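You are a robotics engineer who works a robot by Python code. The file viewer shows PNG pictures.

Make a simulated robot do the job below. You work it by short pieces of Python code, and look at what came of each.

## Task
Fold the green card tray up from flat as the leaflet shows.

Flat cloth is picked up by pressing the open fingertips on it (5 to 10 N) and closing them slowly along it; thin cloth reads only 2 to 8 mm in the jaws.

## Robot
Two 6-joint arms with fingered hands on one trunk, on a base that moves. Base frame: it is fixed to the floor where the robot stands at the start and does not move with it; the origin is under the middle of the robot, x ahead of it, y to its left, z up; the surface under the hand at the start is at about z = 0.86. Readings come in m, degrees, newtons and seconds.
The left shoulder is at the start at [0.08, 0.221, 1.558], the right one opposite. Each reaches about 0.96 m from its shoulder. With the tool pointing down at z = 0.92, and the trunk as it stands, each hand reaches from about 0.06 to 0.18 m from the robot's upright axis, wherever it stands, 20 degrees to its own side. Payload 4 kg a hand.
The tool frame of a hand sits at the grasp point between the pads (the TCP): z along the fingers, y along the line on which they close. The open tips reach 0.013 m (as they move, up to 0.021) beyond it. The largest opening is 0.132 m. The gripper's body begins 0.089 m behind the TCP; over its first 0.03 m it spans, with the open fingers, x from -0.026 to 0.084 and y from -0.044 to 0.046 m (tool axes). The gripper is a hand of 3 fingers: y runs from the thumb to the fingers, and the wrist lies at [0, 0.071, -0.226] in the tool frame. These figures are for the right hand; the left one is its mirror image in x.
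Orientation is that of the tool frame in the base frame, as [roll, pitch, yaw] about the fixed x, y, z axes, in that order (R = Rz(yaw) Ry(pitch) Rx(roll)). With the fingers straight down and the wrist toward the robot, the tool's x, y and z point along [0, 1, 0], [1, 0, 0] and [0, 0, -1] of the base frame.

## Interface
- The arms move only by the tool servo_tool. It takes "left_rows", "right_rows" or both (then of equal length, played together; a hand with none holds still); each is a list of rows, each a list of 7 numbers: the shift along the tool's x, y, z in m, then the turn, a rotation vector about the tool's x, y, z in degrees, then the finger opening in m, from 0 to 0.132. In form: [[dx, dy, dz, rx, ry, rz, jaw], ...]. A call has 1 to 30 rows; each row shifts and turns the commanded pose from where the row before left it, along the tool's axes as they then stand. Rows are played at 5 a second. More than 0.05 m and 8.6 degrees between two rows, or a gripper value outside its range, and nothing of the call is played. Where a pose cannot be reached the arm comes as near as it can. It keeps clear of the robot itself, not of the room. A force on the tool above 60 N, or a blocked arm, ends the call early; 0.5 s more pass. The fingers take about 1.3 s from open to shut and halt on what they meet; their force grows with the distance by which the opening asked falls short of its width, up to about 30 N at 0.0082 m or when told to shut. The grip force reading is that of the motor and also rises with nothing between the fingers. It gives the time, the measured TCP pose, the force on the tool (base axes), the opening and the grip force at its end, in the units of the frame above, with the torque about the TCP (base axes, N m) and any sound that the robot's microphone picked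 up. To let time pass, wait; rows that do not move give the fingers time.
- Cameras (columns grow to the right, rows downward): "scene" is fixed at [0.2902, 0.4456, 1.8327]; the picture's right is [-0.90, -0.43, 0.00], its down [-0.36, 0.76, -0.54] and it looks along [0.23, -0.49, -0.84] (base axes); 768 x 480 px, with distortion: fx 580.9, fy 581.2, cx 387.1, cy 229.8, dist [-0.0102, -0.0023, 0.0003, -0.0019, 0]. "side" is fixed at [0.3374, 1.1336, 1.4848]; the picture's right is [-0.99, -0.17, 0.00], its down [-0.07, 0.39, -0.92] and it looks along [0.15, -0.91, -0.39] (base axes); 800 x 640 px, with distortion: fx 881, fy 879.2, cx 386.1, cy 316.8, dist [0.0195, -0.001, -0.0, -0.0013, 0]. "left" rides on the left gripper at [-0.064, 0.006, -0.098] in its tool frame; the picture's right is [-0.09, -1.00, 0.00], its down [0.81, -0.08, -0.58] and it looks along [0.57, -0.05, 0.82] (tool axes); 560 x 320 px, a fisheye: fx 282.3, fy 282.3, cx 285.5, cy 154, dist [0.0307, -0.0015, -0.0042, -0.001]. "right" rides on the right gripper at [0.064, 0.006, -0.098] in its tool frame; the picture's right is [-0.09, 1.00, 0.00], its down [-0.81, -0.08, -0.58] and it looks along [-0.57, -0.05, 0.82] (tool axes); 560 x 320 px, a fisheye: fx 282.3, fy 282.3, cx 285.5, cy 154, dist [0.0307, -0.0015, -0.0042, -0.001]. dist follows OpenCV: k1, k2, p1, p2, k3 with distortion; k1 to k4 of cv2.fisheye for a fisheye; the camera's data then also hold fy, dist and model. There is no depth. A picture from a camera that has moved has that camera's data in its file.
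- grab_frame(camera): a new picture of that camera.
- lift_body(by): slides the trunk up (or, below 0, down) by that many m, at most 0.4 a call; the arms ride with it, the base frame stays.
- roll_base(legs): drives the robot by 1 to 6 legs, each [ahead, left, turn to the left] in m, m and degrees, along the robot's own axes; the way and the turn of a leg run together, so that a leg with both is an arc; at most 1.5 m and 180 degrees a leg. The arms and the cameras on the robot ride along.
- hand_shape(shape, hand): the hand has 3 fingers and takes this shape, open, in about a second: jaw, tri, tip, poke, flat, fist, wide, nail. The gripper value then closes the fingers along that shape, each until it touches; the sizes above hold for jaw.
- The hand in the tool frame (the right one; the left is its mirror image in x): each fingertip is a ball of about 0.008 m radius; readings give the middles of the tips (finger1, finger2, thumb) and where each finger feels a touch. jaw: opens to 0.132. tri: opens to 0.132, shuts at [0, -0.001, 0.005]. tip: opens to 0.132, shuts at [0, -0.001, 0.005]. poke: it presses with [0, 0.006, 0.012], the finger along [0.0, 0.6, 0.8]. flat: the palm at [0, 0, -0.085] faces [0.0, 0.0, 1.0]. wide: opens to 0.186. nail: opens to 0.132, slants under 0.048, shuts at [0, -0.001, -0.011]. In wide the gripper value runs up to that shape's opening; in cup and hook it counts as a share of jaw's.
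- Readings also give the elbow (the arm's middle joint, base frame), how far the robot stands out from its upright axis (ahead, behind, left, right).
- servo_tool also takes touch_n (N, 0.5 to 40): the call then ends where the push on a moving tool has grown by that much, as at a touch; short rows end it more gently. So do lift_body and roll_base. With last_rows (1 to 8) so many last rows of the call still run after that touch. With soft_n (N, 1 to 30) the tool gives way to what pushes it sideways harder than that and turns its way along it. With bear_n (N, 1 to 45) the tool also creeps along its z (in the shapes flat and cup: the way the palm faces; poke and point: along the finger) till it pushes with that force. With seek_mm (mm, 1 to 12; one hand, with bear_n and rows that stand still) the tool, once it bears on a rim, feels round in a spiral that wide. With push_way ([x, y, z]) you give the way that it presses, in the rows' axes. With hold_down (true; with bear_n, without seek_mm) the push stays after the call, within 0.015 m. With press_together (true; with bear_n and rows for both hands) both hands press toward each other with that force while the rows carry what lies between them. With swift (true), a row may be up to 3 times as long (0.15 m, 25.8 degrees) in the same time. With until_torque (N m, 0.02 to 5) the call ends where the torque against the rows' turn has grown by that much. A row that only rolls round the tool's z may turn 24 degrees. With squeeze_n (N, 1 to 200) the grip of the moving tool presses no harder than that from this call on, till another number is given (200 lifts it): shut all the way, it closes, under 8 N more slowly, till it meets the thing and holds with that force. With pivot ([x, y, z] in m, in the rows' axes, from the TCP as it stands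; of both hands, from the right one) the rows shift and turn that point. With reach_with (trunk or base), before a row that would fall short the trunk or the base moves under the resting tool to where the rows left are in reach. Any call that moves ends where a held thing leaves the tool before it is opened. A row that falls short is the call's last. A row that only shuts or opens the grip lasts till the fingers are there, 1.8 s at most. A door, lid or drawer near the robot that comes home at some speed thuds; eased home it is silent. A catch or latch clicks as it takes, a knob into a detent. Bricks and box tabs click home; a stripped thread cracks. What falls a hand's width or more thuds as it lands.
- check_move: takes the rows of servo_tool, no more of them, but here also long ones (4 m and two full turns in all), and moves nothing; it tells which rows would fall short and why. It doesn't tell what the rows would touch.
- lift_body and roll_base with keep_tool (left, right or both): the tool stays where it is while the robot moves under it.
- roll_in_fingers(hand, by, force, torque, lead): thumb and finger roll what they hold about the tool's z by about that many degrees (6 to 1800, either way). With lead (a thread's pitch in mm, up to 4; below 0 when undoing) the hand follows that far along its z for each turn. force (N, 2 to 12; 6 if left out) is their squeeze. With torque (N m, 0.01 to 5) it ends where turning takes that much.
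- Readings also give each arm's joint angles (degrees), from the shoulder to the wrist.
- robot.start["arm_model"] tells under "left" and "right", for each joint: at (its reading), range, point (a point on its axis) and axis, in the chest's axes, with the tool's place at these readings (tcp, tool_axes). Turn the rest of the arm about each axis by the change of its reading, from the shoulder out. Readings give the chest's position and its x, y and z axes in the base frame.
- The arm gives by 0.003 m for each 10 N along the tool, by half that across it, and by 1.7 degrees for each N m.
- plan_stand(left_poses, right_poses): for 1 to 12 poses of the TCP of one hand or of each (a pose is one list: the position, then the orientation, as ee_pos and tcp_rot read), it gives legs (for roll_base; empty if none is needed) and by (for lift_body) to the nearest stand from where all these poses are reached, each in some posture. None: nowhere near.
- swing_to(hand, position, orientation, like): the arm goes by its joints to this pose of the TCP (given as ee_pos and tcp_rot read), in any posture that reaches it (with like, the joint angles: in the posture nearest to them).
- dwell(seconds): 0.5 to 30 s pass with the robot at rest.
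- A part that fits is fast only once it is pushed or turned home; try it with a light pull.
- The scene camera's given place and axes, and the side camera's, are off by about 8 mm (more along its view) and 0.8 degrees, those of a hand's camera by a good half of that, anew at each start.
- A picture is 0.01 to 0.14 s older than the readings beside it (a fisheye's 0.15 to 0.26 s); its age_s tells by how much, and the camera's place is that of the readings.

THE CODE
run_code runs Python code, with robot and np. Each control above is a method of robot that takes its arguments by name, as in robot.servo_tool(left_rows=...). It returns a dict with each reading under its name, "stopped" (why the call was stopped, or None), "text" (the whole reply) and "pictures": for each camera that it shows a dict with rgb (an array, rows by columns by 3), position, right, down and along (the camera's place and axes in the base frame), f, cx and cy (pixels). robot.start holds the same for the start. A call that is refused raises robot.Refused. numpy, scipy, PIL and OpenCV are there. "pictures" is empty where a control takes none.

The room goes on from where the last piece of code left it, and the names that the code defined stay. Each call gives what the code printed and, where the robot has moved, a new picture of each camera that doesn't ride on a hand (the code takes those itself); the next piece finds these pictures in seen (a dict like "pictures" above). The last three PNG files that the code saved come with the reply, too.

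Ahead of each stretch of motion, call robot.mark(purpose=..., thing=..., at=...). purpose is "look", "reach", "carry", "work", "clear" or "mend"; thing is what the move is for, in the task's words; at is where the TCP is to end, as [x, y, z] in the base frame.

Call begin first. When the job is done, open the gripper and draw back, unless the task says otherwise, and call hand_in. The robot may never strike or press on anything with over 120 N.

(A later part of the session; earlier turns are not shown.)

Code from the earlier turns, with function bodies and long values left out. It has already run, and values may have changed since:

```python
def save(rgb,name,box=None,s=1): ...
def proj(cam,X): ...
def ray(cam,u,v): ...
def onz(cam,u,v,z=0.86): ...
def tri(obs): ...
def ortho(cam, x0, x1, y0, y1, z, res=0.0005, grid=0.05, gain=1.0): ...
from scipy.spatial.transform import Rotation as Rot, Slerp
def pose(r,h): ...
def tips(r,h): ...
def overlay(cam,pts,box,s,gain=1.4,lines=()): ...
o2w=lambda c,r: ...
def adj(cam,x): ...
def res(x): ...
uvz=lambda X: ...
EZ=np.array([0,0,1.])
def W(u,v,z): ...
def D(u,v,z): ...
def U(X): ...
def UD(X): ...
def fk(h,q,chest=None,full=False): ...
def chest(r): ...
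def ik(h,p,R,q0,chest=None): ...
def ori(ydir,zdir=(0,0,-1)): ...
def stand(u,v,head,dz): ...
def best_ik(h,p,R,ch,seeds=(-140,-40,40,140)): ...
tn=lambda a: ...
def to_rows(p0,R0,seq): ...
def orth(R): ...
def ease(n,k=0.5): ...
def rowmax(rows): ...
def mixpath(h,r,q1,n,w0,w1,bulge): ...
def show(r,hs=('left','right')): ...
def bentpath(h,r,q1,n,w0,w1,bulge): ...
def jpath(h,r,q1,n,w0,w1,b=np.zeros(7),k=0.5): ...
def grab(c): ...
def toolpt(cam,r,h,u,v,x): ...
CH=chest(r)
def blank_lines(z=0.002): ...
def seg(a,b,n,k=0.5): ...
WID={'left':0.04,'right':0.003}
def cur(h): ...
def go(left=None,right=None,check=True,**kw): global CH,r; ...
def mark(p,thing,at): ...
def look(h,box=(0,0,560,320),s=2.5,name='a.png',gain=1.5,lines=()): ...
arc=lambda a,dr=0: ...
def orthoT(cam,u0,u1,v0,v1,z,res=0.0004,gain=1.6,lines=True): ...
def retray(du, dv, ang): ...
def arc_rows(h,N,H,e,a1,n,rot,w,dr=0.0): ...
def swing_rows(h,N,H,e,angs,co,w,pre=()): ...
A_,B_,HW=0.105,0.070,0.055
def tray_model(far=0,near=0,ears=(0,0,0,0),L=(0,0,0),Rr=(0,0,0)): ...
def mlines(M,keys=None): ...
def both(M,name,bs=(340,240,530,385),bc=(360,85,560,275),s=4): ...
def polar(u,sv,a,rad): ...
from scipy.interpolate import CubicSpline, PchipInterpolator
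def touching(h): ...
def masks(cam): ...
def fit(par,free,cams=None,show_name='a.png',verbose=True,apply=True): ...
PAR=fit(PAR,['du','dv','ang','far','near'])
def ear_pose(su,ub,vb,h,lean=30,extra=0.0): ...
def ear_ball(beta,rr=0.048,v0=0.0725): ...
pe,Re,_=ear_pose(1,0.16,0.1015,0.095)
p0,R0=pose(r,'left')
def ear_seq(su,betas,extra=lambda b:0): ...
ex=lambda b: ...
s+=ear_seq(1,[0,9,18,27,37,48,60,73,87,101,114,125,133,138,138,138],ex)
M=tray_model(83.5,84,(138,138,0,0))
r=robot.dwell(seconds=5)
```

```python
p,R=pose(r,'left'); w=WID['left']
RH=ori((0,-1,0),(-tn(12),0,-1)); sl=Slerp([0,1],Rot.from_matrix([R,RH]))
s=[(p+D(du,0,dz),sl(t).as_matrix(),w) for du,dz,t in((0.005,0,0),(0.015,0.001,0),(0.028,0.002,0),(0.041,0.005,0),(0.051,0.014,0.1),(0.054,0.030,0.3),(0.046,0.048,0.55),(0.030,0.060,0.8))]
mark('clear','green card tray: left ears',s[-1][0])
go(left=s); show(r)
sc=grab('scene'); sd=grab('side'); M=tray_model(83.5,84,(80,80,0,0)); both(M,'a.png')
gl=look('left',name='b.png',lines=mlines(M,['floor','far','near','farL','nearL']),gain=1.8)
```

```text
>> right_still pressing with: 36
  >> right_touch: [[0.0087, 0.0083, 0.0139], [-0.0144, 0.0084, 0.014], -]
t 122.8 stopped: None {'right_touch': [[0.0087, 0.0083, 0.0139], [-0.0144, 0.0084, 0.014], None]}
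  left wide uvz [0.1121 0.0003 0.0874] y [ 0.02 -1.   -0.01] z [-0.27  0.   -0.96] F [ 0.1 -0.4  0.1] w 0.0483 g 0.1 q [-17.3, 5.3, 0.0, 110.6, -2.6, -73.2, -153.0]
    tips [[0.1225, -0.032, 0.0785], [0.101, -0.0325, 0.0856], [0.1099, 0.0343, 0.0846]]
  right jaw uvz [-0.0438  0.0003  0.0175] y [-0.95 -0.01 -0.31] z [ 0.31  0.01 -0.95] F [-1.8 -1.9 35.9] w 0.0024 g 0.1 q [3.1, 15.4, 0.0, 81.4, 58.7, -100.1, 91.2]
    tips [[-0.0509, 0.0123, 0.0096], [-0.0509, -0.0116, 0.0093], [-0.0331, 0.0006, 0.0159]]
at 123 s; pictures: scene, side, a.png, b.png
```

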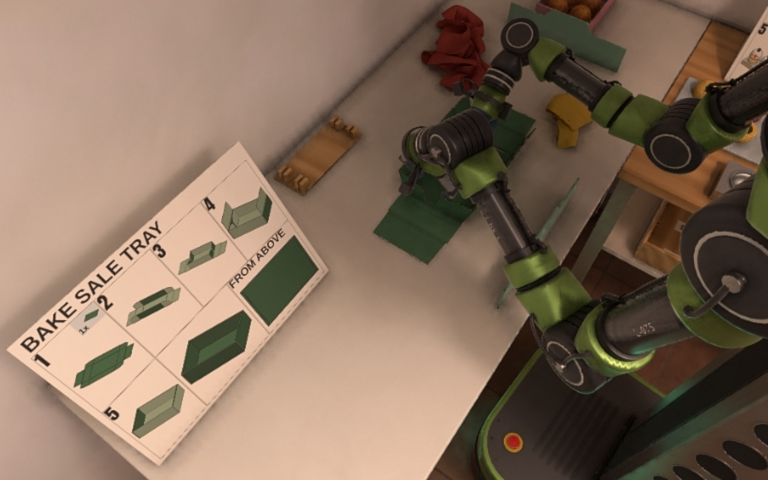

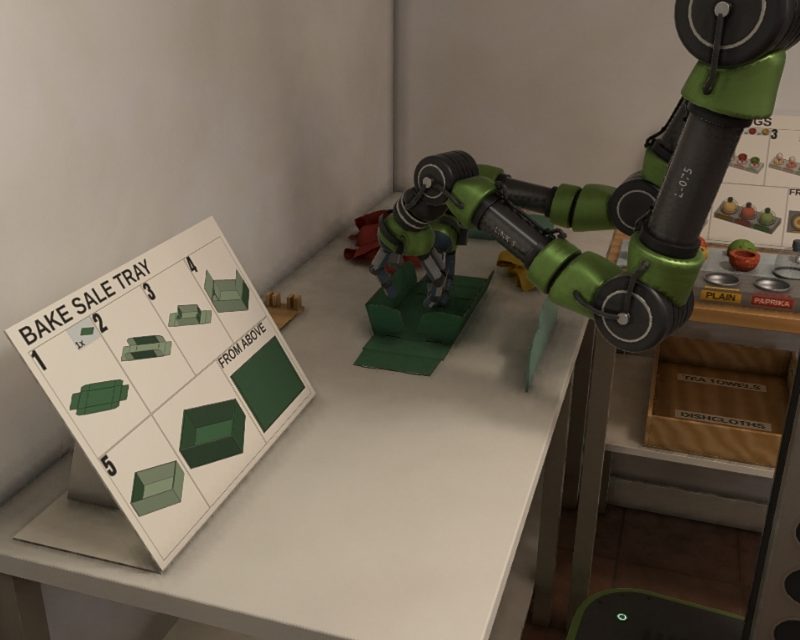

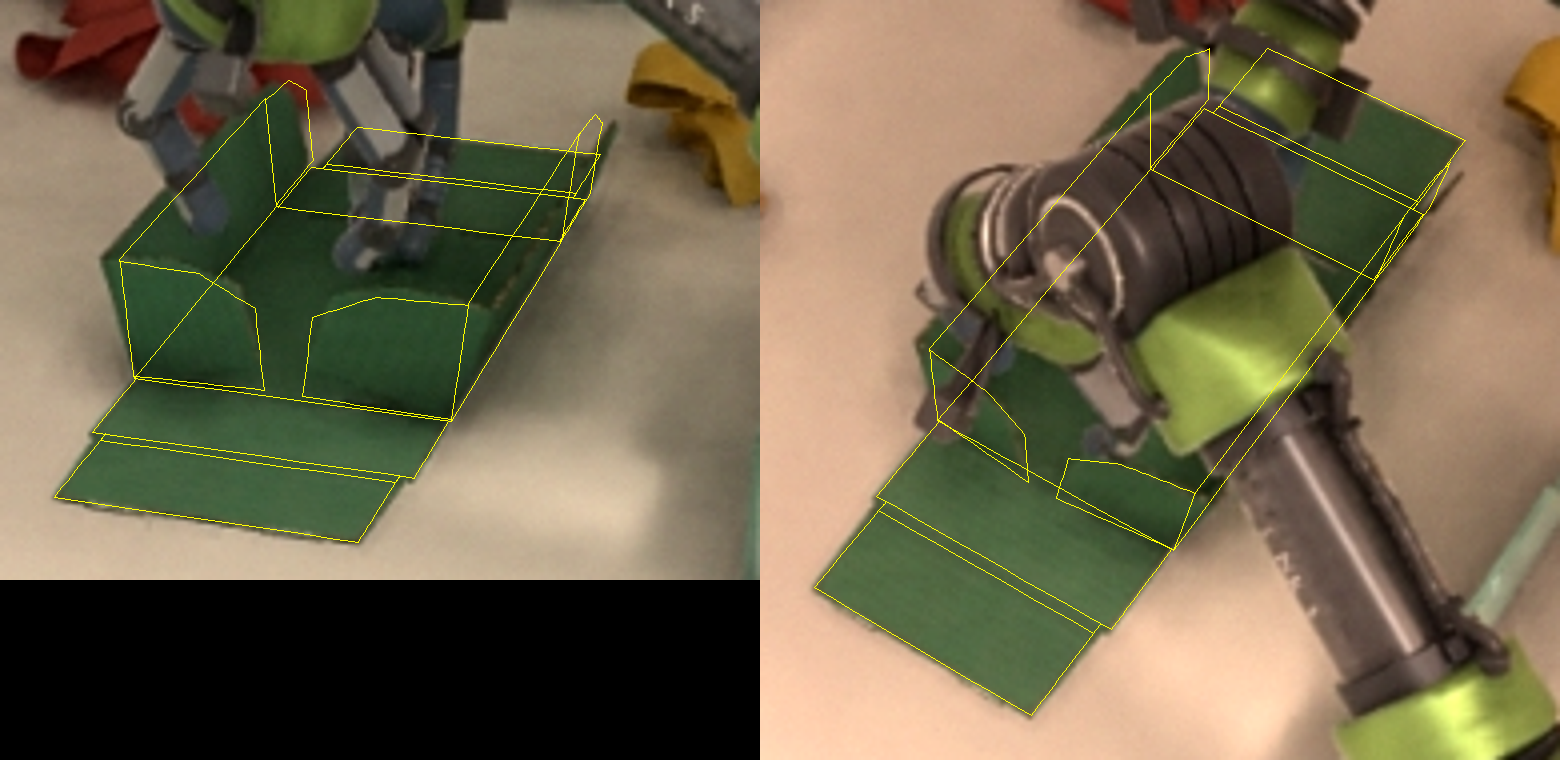

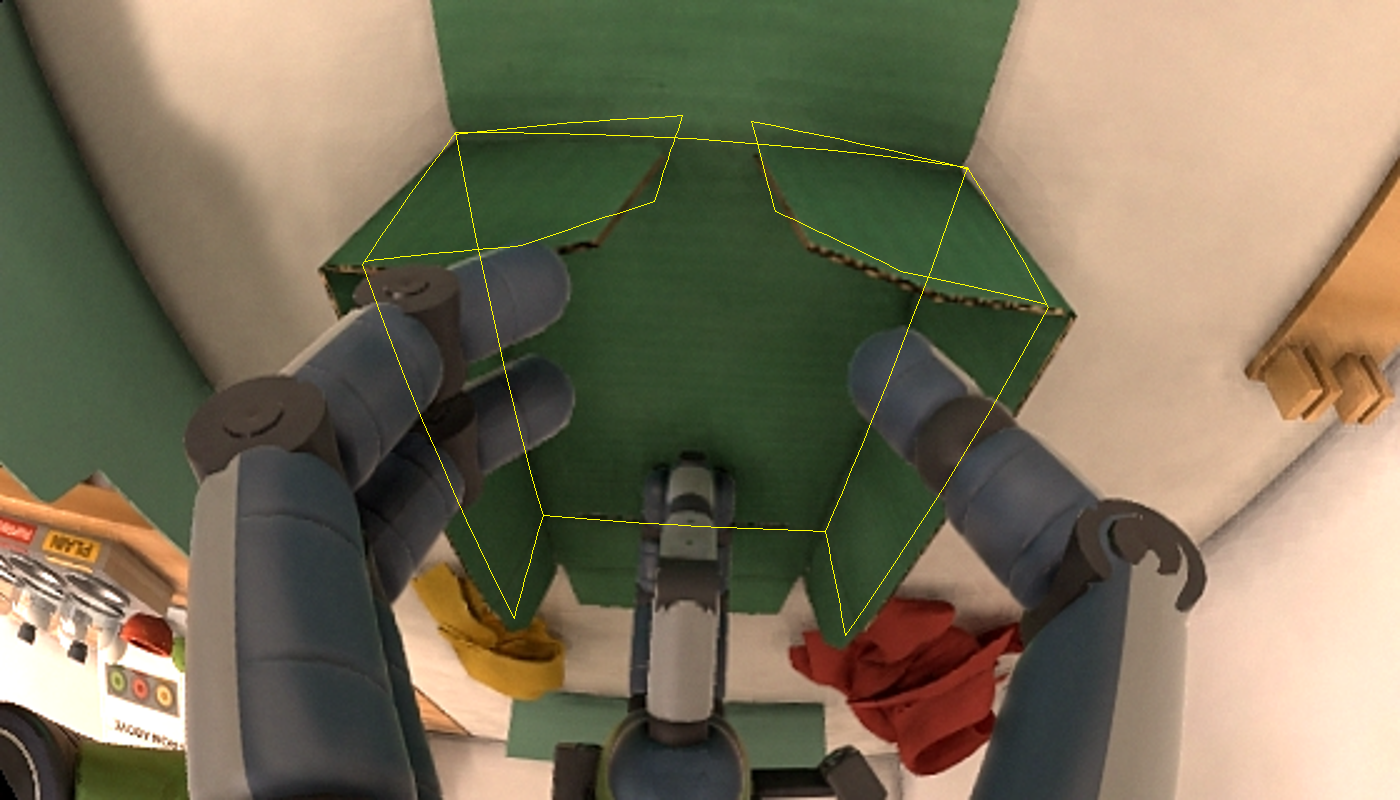

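```python
PAR.update(e0=81,e1=81,far=77,near=77); PAR=fit(PAR,['du','dv','ang','far','near'],show_name='c.png')
RH=ori((0,-1,0),(-tn(5),0,-1)); p0,R0=pose(r,'left'); pe=W(0.04,0,0.019)
cs=PchipInterpolator([0,2.2,4,7],np.array([p0,W(0.072,0,0.084),W(0.047,0,0.06),pe])); sl=Slerp([0,7],Rot.from_matrix([R0,RH]))
s=[(cs(t),sl(t).as_matrix(),max(0.003,0.047-0.012*t)) for t in range(1,8)]
mark('reach','green card tray: hold the floor down',pe)
go(left=s); p,R=pose(r,'left')
mark('work','green card tray: hold the floor down',W(0.04,0,0.015))
go(left=[(p,R,0.003)]*5,bear_n=18,hold_down=True,push_way=list(map(float,R.T@-EZ))); show(r)
pe,Re,_=ear_pose(-1,0.16,0.1015,0.095); p0,R0=pose(r,'right'); n=15
cs=PchipInterpolator([0,2,4.5,9,n],np.array([p0,p0+D(-0.003,0,0.025),W(-0.06,0,0.082),W(-0.11,0,0.10),pe])); sl=Slerp([0,1],Rot.from_matrix([R0,Re]))
s=[(cs(t),sl(np.clip((t-2)/(n-2),0,1)).as_matrix(),float(np.clip(0.003+0.016*(t-6),0.003,0.132))) for t in range(1,n+1)]
print(rowmax(to_rows(p0,R0,s)))
mark('reach','green card tray: right ears',ear_pose(-1,0.153,0.1015,0.025)[0])
go(right=s); r=robot.hand_shape(shape='wide',hand='right'); WID['right']=0.186; show(r)
gr=look('right',name='b.png',lines=mlines(tray_model(PAR['far'],PAR['near'],(81,81,0,0))))
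```

```text
{'du': 0.0003, 'dv': -0.0, 'ang': 0.0, 'far': 75.0, 'near': 72.5}
  >> right_still pressing with: 36
  >> right_touch: [[0.009, 0.0085, 0.0148], [-0.0143, 0.0079, 0.0142], -]
  >> left_mean force: [-4.4, 2.21, 10.95]
  >> left_still pressing with: 18
  >> left_touch: [[-0.012, -0.0023, 0.005], -, -]
  >> right_mean force: [2.06, -2.0, 34.53]
  >> right_still pressing with: 36
  >> right_touch: [[0.0072, 0.0066, 0.0136], [-0.0147, 0.0082, 0.0142], -]
t 126.0 stopped: None {'left_touch': [[-0.012, -0.0023, 0.005], None, None], 'right_touch': [[0.0072, 0.0066, 0.0136], [-0.0147, 0.0082, 0.0142], None]}
  left wide uvz [ 0.0411 -0.0015  0.0127] y [ 0. -1. -0.] z [-0.09  0.   -1.  ] F [ 1.5 -6.1 17. ] w 0.0 g 30.5 q [-30.9, 11.3, 0.0, 91.3, -20.5, -67.8, -140.1]
    tips [[0.0529, 0.0011, 0.0112], [0.0291, -0.0025, 0.012], [0.04, -0.0036, 0.0131]]
  right jaw uvz [-0.044   0.0014  0.0188] y [-0.95 -0.   -0.31] z [ 0.31  0.02 -0.95] F [-2.6  3.2 35.6] w 0.0024 g 0.0 q [3.1, 15.6, 0.0, 81.0, 58.7, -99.9, 90.9]
    tips [[-0.0518, 0.0131, 0.0113], [-0.0523, -0.0111, 0.0106], [-0.0333, 0.0017, 0.0172]]
(np.float64(0.0174), np.float64(6.77))
  >> left_still pressing with: 18
  >> left_touch: [[-0.0117, -0.0038, 0.0043], -, -]
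t 130.9 stopped: None {'left_touch': [[-0.0124, -0.0029, 0.0053], None, None]}
  left wide uvz [0.04   0.0016 0.0117] y [ 0. -1. -0.] z [-0.09 -0.   -1.  ] F [ 2.8 -6.  18.3] w 0.0 g 30.0 q [-30.9, 11.3, 0.0, 91.4, -20.5, -67.9, -140.1]
    tips [[0.0513, 0.0036, 0.0099], [0.0286, 0.0008, 0.0106], [0.039, -0.0005, 0.0121]]
  right wide uvz [-0.157  -0.0023  0.0637] y [-0.04 -1.   -0.01] z [ 0.5  -0.01 -0.87] F [-0.1 -0.3  0.2] w 0.185 g 0.2 q [16.3, 9.4, 0.0, 97.6, 38.9, -77.1, 168.5]
    tips [[-0.1774, -0.1029, 0.0675], [-0.1571, -0.1037, 0.0795], [-0.16, 0.1011, 0.0777]]
at 131 s; pictures: scene, side, c.png, b.png
```

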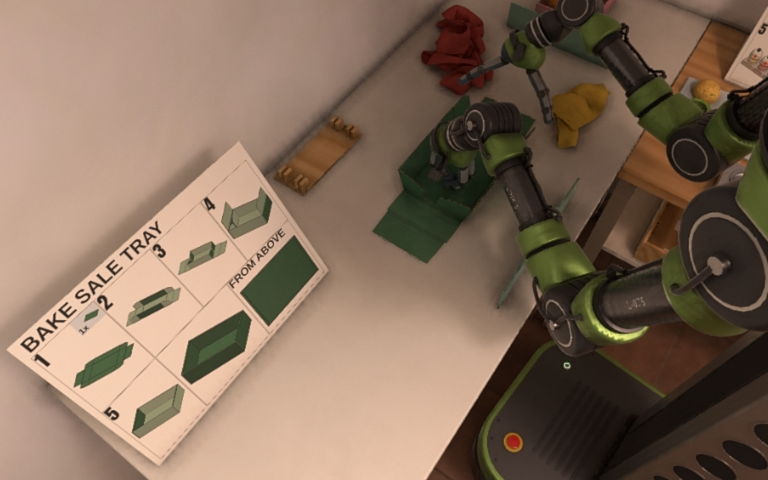

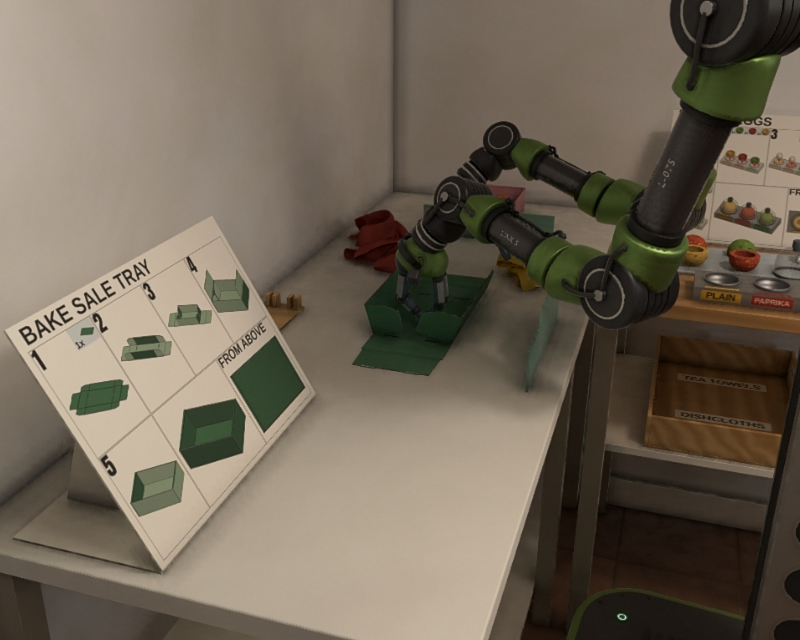

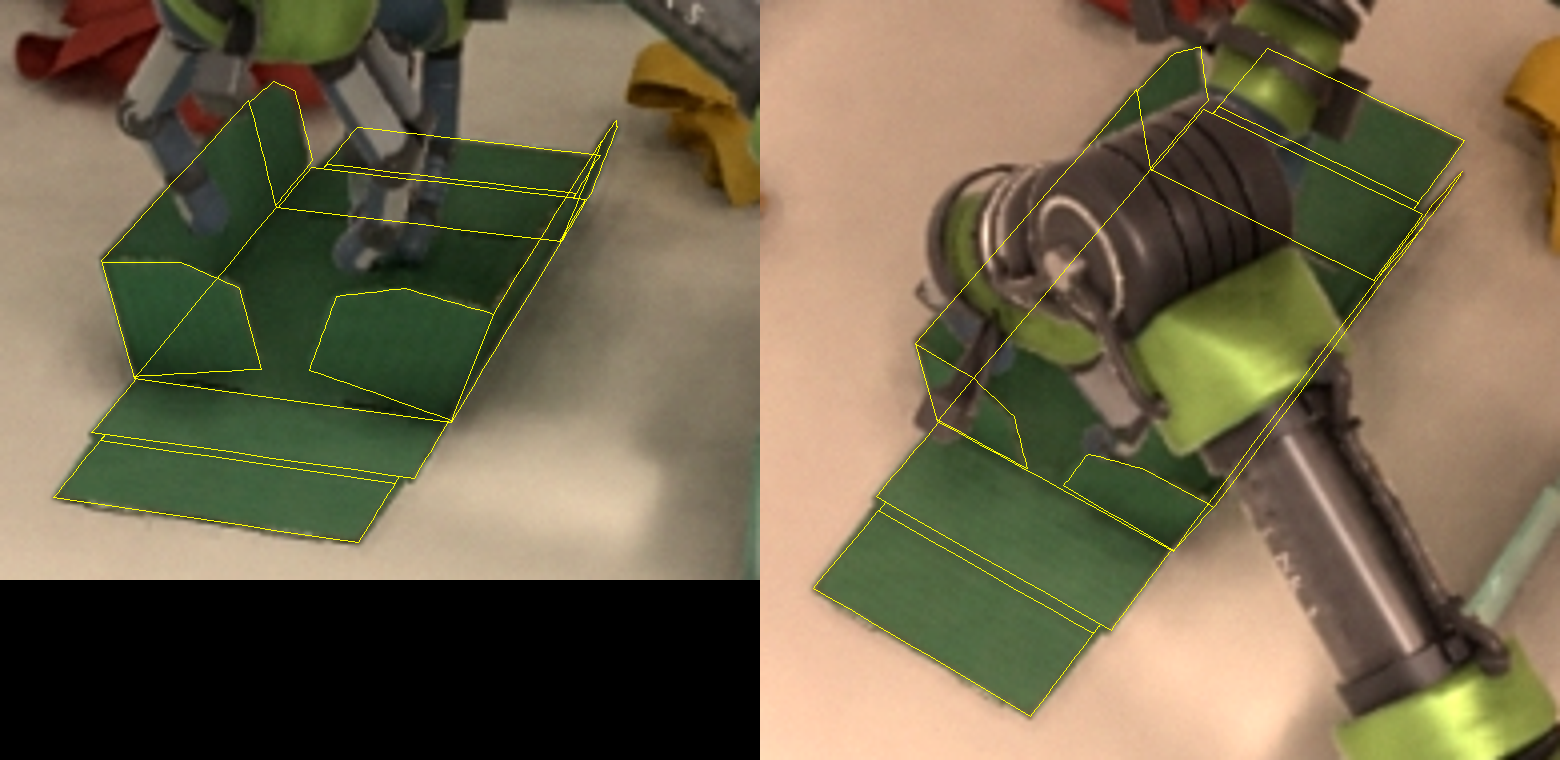

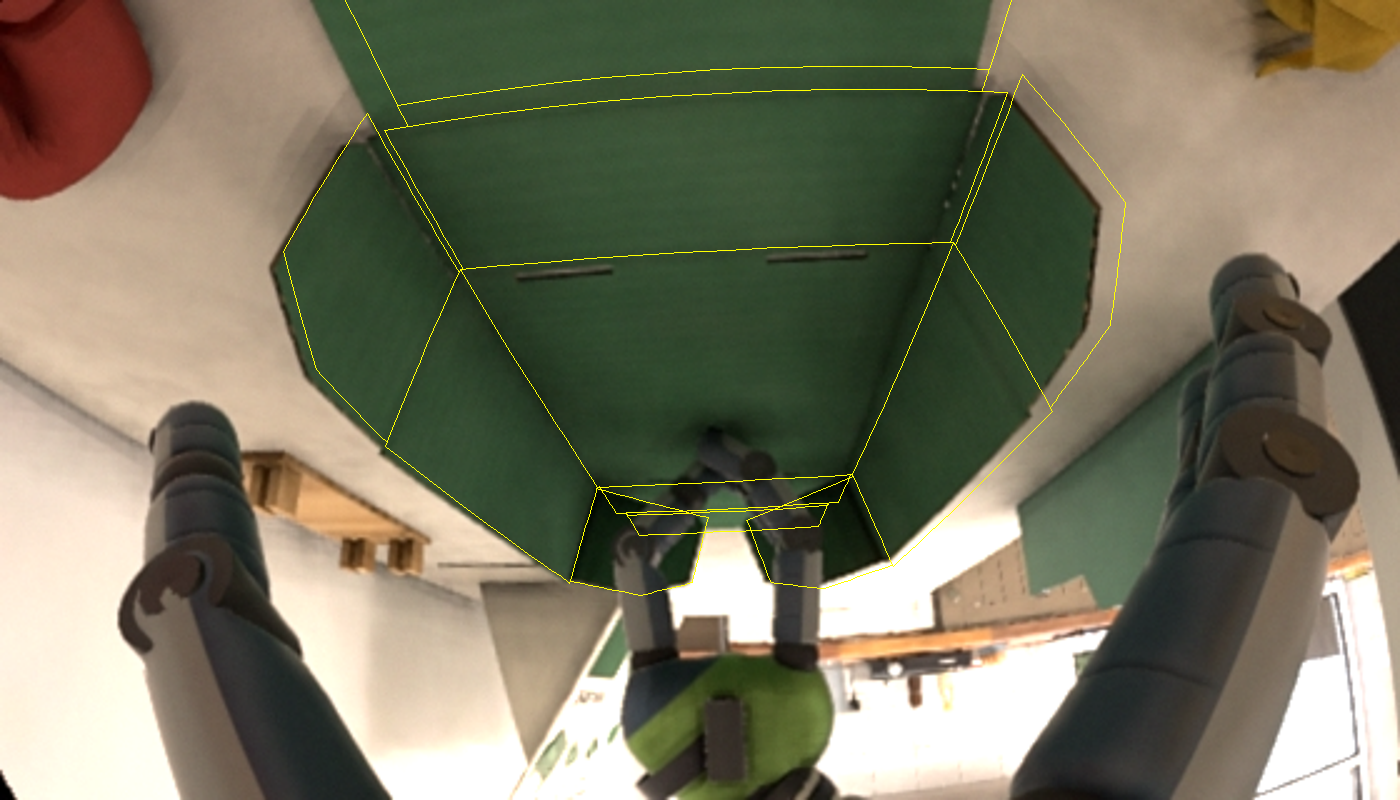

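```python
sc=grab('scene'); sd=grab('side'); PAR=fit(PAR,['du','dv','ang','far','near'],show_name='c.png')
def ear_ball2(beta,v0=0.076,vmin=0.033):
    b=np.radians(beta); ub,vb=ear_ball(beta,0.048,v0)
    if beta>45 and (vb<vmin or beta>90):
        rr=(v0+0.0095*np.cos(b)-vmin)/np.sin(b); ub,vb=ear_ball(beta,rr,v0)
    return ub,vb
s=[ear_pose(-1,0.156,vb,h) for vb,h in((0.1015,0.064),(0.100,0.046),(0.098,0.031),(0.093,0.026))]
for b in [0,9,18,27,37,48,60,73,87,101,114,125,133,137,137]:
    ub,vb=ear_ball2(b); s.append(ear_pose(-1,ub,vb,0.0245))
print([round(x[2],3) for x in s],U(s[-1][0]))
mark('work','green card tray: fold the right ears in',s[-1][0])
go(right=s); show(r,['right'])
r=robot.dwell(seconds=5); show(r)
sc=grab('scene'); sd=grab('side'); M=tray_model(PAR['far'],PAR['near'],(81,81,137,137)); both(M,'a.png')
gr=look('right',name='b.png',lines=mlines(M,['floor','far','near','farR','nearR']),gain=1.8)
```

```text
{'du': -0.0004, 'dv': 0.002, 'ang': -0.1, 'far': 74.9, 'near': 71.2}
[0.186, 0.183, 0.179, 0.169, np.float64(0.154), np.float64(0.139), np.float64(0.123), np.float64(0.108), np.float64(0.092), np.float64(0.076), np.float64(0.061), np.float64(0.049), np.float64(0.049), np.float64(0.049), np.float64(0.049), np.float64(0.049), np.float64(0.049), np.float64(0.049), np.float64(0.049)] [-0.0805  0.0008  0.0259]
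  >> left_still pressing with: 18
  >> left_touch: [[-0.0115, -0.0034, 0.0049], -, -]
  >> right_touch: [-, [-0.017, 0.0511, -0.0078], [-0.0045, -0.0397, 0.0072]]
t 135.3 stopped: None {'left_touch': [[-0.0115, -0.0034, 0.0049], None, None], 'right_touch': [None, [-0.017, 0.0511, -0.0078], [-0.0045, -0.0397, 0.0072]]}
  right wide uvz [-0.082   0.0009  0.0247] y [-0.12 -0.99 -0.07] z [ 0.5   0.   -0.87] F [-0.5  0.3  0.4] w 0.0466 g 1.1 q [7.2, 5.8, 0.0, 95.0, 39.5, -66.5, 166.1]
    tips [[-0.0932, -0.0279, 0.0128], [-0.073, -0.0315, 0.0247], [-0.076, 0.0314, 0.0235]]
t 140.3 stopped: None {'left_touch': [[-0.0122, -0.0028, 0.005], None, None], 'right_touch': [None, [-0.0171, 0.0516, -0.0084], [-0.0051, -0.0402, 0.0079]]}
  left wide uvz [ 0.0404 -0.0003  0.0116] y [ 0. -1. -0.] z [-0.09  0.   -1.  ] F [ 2.4 -5.6 17.7] w 0.0 g 30.4 q [-30.9, 11.3, 0.0, 91.4, -20.5, -67.8, -140.1]
    tips [[0.0516, 0.0016, 0.0098], [0.0289, -0.0012, 0.0105], [0.0393, -0.0024, 0.012]]
  right wide uvz [-0.0821  0.0009  0.0246] y [-0.11 -0.99 -0.07] z [ 0.5   0.   -0.87] F [0.  0.2 0.5] w 0.0476 g 0.8 q [7.2, 5.8, 0.0, 95.0, 39.5, -66.5, 166.1]
    tips [[-0.0932, -0.0279, 0.0127], [-0.073, -0.0315, 0.0246], [-0.0771, 0.0326, 0.0245]]
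at 140 s; pictures: scene, side, c.png, a.png, b.png
```

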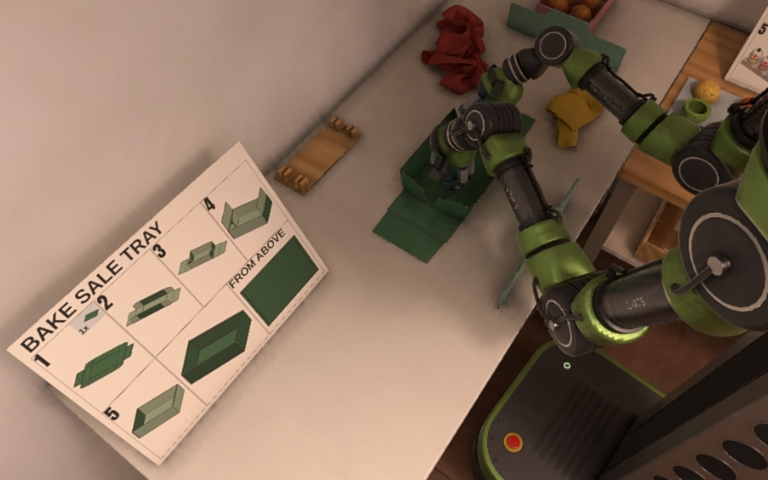

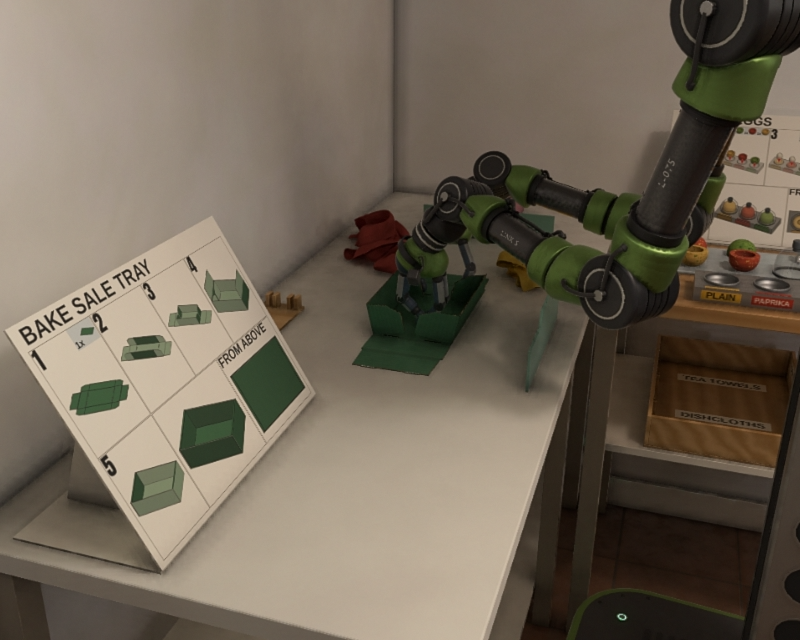

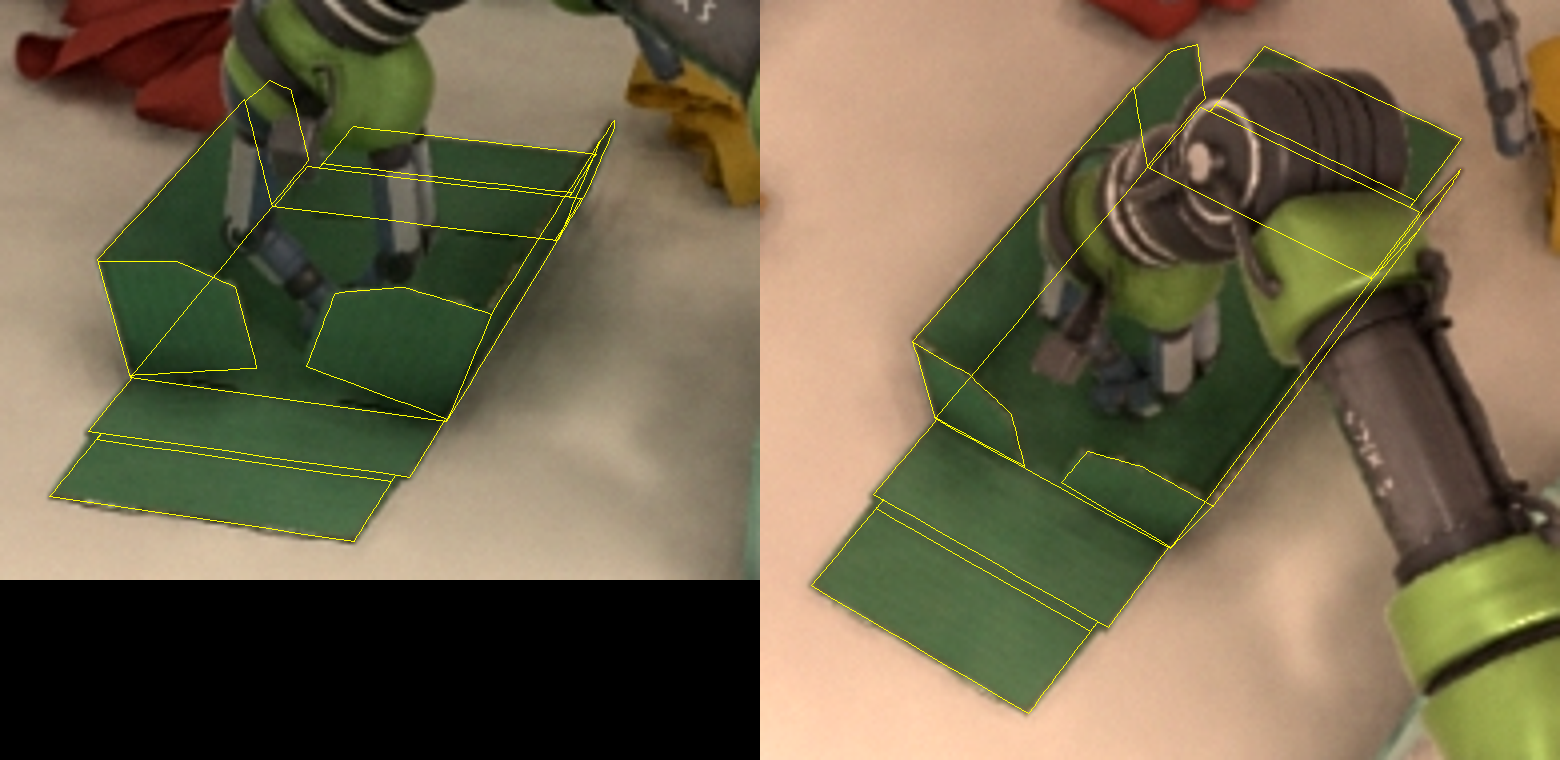

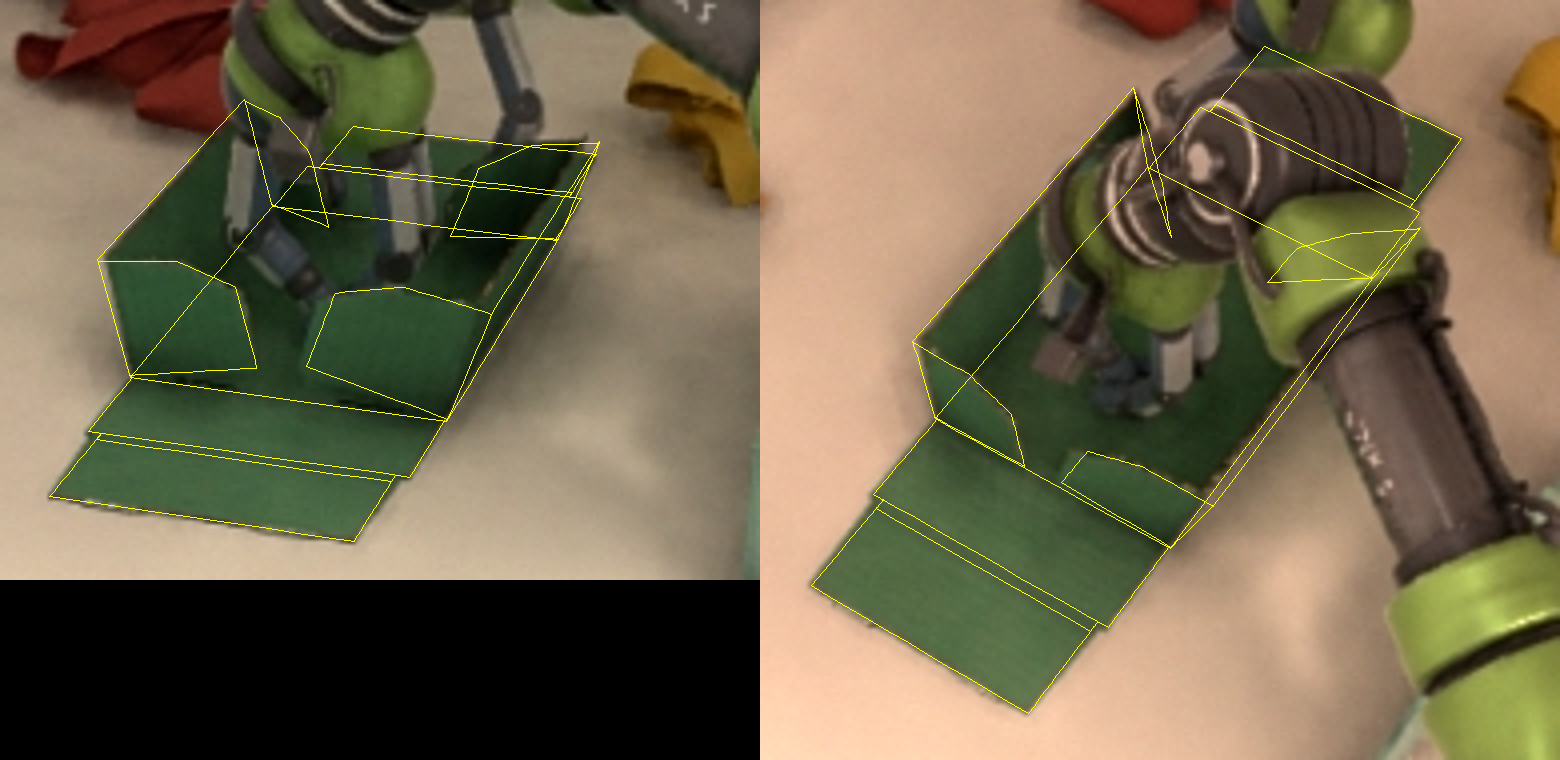

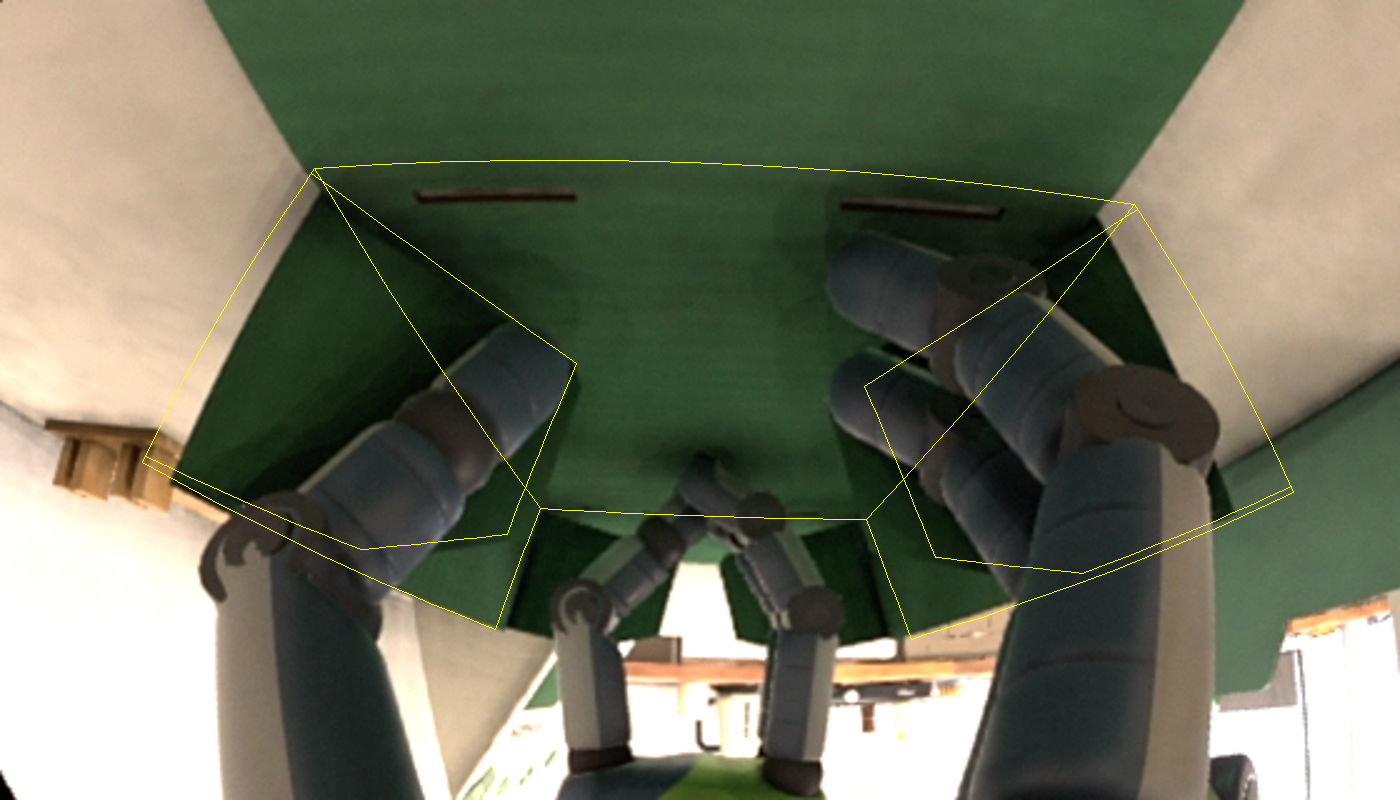

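```python
p0,R0=pose(r,'right'); RE=ori((-1,0,0),(tn(6),0,-1)); FT=np.array([0,0.031,-0.011])
pa=W(-0.205,0,0.078); n=16
cs=PchipInterpolator([0,1.5,4,6.5,10,n],np.array([p0,p0+D(-0.008,0,0.0005),p0+D(-0.042,0,0.005),p0+D(-0.068,0,0.03),W(-0.175,0,0.07),pa])); sl=Slerp([0,1],Rot.from_matrix([R0,RE]))
s=[(cs(t),sl(np.clip((t-4)/(n-4),0,1)).as_matrix(),0.049 if t<10 else min(0.132,0.049+0.014*(t-9))) for t in range(1,n+1)]
print(rowmax(to_rows(p0,R0,s)))
pe=W(-0.236,0,0.0125)-RE@FT
mark('reach','green card tray: right end wall',pe)
go(right=s); r=robot.hand_shape(shape='nail',hand='right'); WID['right']=0.132; show(r,['right'])
sc=grab('scene'); sd=grab('side'); PAR.update(e2=80,e3=80); PAR=fit(PAR,['du','dv','ang','far','near'])
M=tray_model(PAR['far'],PAR['near'],(81,81,80,80)); gr=look('right',name='b.png',lines=mlines(M),gain=1.6); r_gr=r
```

```text
(np.float64(0.0159), np.float64(7.1))
right hand would fall short: row 16 (row 16: joint 5 at its end (1 is at the shoulder); short by 0.003 m and 5.0 degrees; the last pose is in reach with the trunk moved by 0.05 m; with reach_with the robot looks for a place from which the rows are in reach)
right fingertips at the last pose, as now bent (base frame): [[0.478, -0.55, 0.93], [0.454, -0.547, 0.93], [0.475, -0.487, 0.938]]
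Traceback (most recent call last):
  File "code49", line 9, in <module>
    go(right=s); r=robot.hand_shape(shape='nail',hand='right'); WID['right']=0.132; show(r,['right'])
    ~~^^^^^^^^^
  File "code18", line 14, in go
    if 'every row is in reach' not in c: print(c); raise RuntimeError('short')
                                                   ^^^^^^^^^^^^^^^^^^^^^^^^^^^
RuntimeError: short
at 140 s; pictures: scene, side
```

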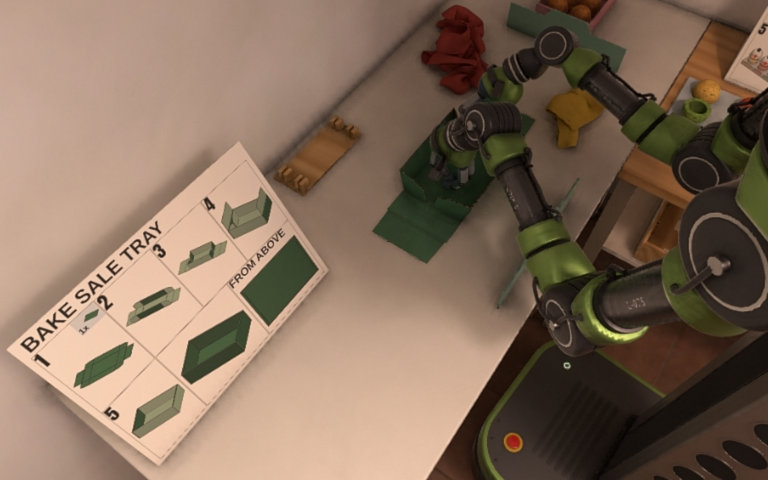

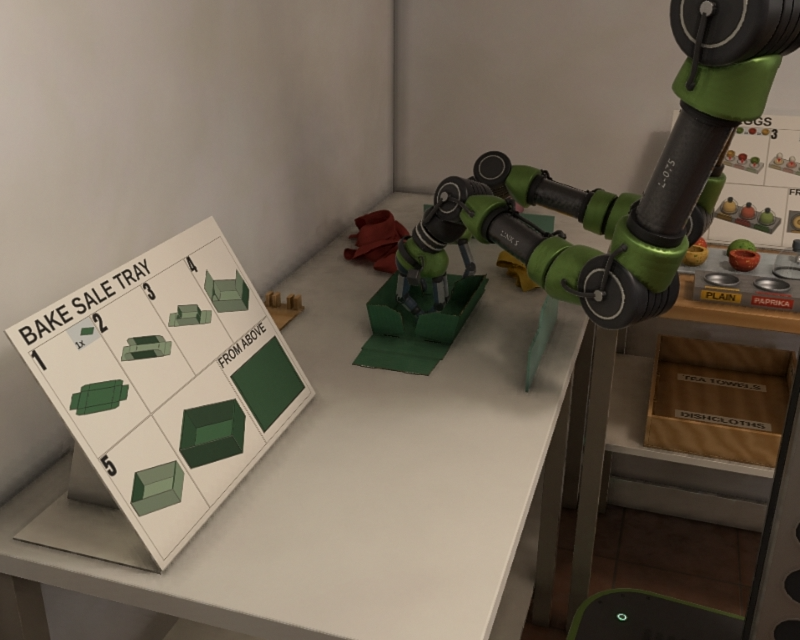

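```python
c2=[('right','nail',(-0.205,0,0.005),(-1,0,0),(tn(6),0,-1)),('right','high',(-0.205,0,0.08),(-1,0,0),(tn(6),0,-1)),('right','top',(-0.16,0,0.11),(-1,0,0),(tn(10),0,-1)),
('right','over',(-0.10,0,0.07),(-1,0,0),(tn(15),0,-1)),('right','pinch',(-0.103,0,0.025),(-1,0,0),(0,0,-1)),('right','hold',(-0.045,0,0.017),(-1,0,0),(tn(18),0,-1)),
('left','nail',(0.205,0,0.005),(-1,0,0),(-tn(17),0,-1)),('left','high',(0.205,0,0.08),(-1,0,0),(-tn(10),0,-1)),('left','top',(0.16,0,0.11),(-1,0,0),(-tn(10),0,-1)),
('left','over',(0.10,0,0.07),(-1,0,0),(-tn(15),0,-1)),('left','pinch',(0.103,0,0.025),(-1,0,0),(0,0,-1)),('left','hold',(0.04,0,0.015),(0,-1,0),(-tn(5),0,-1)),('left','hold2',(0.045,0,0.015),(-1,0,0),(-tn(15),0,-1))]
for dz in(0,0.08,0.14):
    ch=(CH[0]+EZ*dz,CH[1]); print(dz)
    for h,nm,p,y,z in c2:
        q,e=best_ik(h,W(*p),ori(y,z),ch,seeds=(90,) if h=='right' else(-100,)); print('  ',h,nm,np.round(q),e)
print(r['trunk travel left (down, up)'])
```

```text
0
   right nail [  16.   21.    0.   74.   45. -110.   79.] 0.0
   right high [  16.   21.    0.   88.   49. -115.   89.] 0.062
   right top [  13.   20.    0.   92.   55. -115.   97.] 0.063
   right over [   8.   18.    0.   87.   58. -110.   95.] 0.0
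   right pinch [   2.   17.    0.   86.   41. -105.   93.] 0.0
   right hold [   3.   16.    0.   80.   59. -101.   91.] 0.0
   left nail [ -11.   12.    0.   91.  -23. -108.  -80.] 0.0
   left high [ -14.   12.    0.  102.  -32. -115.  -87.] 0.116
   left top [ -19.   13.    0.  106.  -32. -115.  -84.] 0.228
   left over [ -23.   17.    0.   94.  -25. -115.  -73.] 0.121
   left pinch [ -29.   21.    0.   79.  -37. -115.  -70.] 0.093
   left hold [ -31.   12.    0.   91.  -21.  -68. -140.] 0.0
   left hold2 [ -29.   24.    0.   76.  -22. -113.  -62.] 0.0
0.08
   right nail [ 16.  23.   0.  58.  43. -99.  69.] 0.0
   right high [  16.   21.    0.   74.   45. -109.   78.] 0.0
   right top [  13.   20.    0.   80.   51. -110.   86.] 0.0
   right over [   8.   18.    0.   74.   55. -103.   84.] 0.0
   right pinch [  2.  17.   0.  73.  40. -95.  84.] 0.0
   right hold [  3.  18.   0.  64.  57. -93.  79.] 0.0
   left nail [-11.  12.   0.  78. -22. -96. -75.] 0.0
   left high [ -14.   13.    0.   88.  -30. -110.  -79.] 0.0
   left top [ -19.   16.    0.   89.  -30. -115.  -76.] 0.012
   left over [ -23.   19.    0.   79.  -23. -109.  -67.] 0.0
   left pinch [ -29.   25.    0.   60.  -34. -107.  -60.] 0.0
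   left hold [ -31.   12.    0.   77.  -23.  -56. -135.] 0.0
   left hold2 [ -29.   25.    0.   61.  -21. -100.  -57.] 0.0
0.14
   right nail [ 16.  29.   0.  37.  42. -88.  59.] 0.0
   right high [  16.   23.    0.   62.   43. -101.   71.] 0.0
   right top [  13.   20.    0.   69.   48. -104.   78.] 0.0
   right over [  8.  20.   0.  61.  53. -96.  75.] 0.0
   right pinch [  2.  19.   0.  59.  40. -86.  77.] 0.0
   right hold [  3.  23.   0.  46.  57. -86.  68.] 0.0
   left nail [-11.  14.   0.  65. -22. -86. -71.] 0.0
   left high [ -14.   13.    0.   78.  -29. -101.  -74.] 0.0
   left top [ -19.   16.    0.   80.  -28. -107.  -71.] 0.0
   left over [ -23.   19.    0.   68.  -22. -100.  -63.] 0.0
   left pinch [-29.  29.   0.  43. -32. -96. -53.] 0.0
   left hold [ -31.   14.    0.   64.  -27.  -46. -128.] 0.0
   left hold2 [-29.  29.   0.  44. -20. -88. -53.] 0.0
[-0.671, 0.169]
at 140 s; pictures: none, as the robot has not moved
```

```python
mark('reach','green card tray: right end wall',W(-0.205,0,0.007))
r=robot.lift_body(by=0.11,keep_tool='both'); CH=chest(r); show(r); print([l for l in r['text'].split('\n') if 'press' in l or 'short' in l])
p0,R0=pose(r,'right'); n=16
cs=PchipInterpolator([0,1.5,4,6.5,10,n],np.array([p0,p0+D(-0.008,0,0.0005),p0+D(-0.042,0,0.005),p0+D(-0.068,0,0.03),W(-0.175,0,0.07),pa])); sl=Slerp([0,1],Rot.from_matrix([R0,RE]))
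s=[(cs(t),sl(np.clip((t-4)/(n-4),0,1)).as_matrix(),0.049 if t<10 else min(0.132,0.049+0.014*(t-9))) for t in range(1,n+1)]
go(right=s); r=robot.hand_shape(shape='nail',hand='right'); WID['right']=0.132; show(r)
sc=grab('scene'); sd=grab('side'); PAR.update(e2=80,e3=80); PAR=fit(PAR,['du','dv','ang','far','near'])
M=tray_model(PAR['far'],PAR['near'],(81,81,80,80)); gr=look('right',name='b.png',lines=mlines(M),gain=1.6); r_gr=r
```

```text
t 142.4 stopped: None {'left_touch': [[-0.012, -0.0028, 0.0043], None, None], 'right_touch': [[0.0158, 0.0307, 0.0146], [-0.0169, 0.0505, -0.0072], None]}
  left wide uvz [ 0.0403 -0.0002  0.0113] y [ 0.   -1.   -0.01] z [-0.09  0.   -1.  ] F [ 2.  -5.1 20.1] w 0.0 g 30.2 q [-31.1, 12.2, 0.0, 72.1, -25.3, -50.7, -131.6]
    tips [[0.0529, 0.003, 0.0103], [0.0288, -0.001, 0.0102], [0.0392, -0.0023, 0.0117]]
  right wide uvz [-0.0821  0.002   0.0248] y [-0.12 -0.99 -0.07] z [ 0.5  -0.   -0.87] F [0.8 1.2 1.8] w 0.0478 g 0.6 q [7.2, 7.3, 0.0, 74.8, 47.1, -52.9, 151.3]
    tips [[-0.0934, -0.0269, 0.013], [-0.0732, -0.0305, 0.0249], [-0.0771, 0.0336, 0.0246]]
['left_still pressing with: 18']
  >> left_still pressing with: 18
  >> left_touch: [[-0.0106, -0.0033, 0.0037], -, -]
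  >> stopped in row 7 (right hand): the held thing left the tool; the commanded pose is now the measured one
t 145.0 stopped: None {'left_touch': [[-0.0109, -0.0023, 0.005], None, None]}
  left wide uvz [ 0.0403 -0.0002  0.0114] y [ 0.   -1.   -0.01] z [-0.09  0.   -1.  ] F [ 1.1 -4.5 17.3] w 0.0 g 30.1 q [-31.1, 12.1, 0.0, 72.3, -25.3, -50.8, -131.6]
    tips [[0.0529, 0.003, 0.0104], [0.0288, -0.001, 0.0103], [0.0392, -0.0023, 0.0118]]
  right nail uvz [-0.1277  0.0019  0.0353] y [-0.16 -0.98 -0.09] z [ 0.49  0.   -0.87] F [-0.8  0.1  0. ] w 0.1297 g 0.1 q [13.2, 9.1, 0.0, 74.4, 49.5, -59.0, 144.3]
    tips [[-0.1463, -0.0665, 0.0174], [-0.1262, -0.0716, 0.0289], [-0.114, 0.0732, 0.038]]
{'du': -0.0006, 'dv': 0.0006, 'ang': -0.1, 'far': 78.1, 'near': 76.7}
at 145 s; pictures: scene, side, a.png, b.png
```

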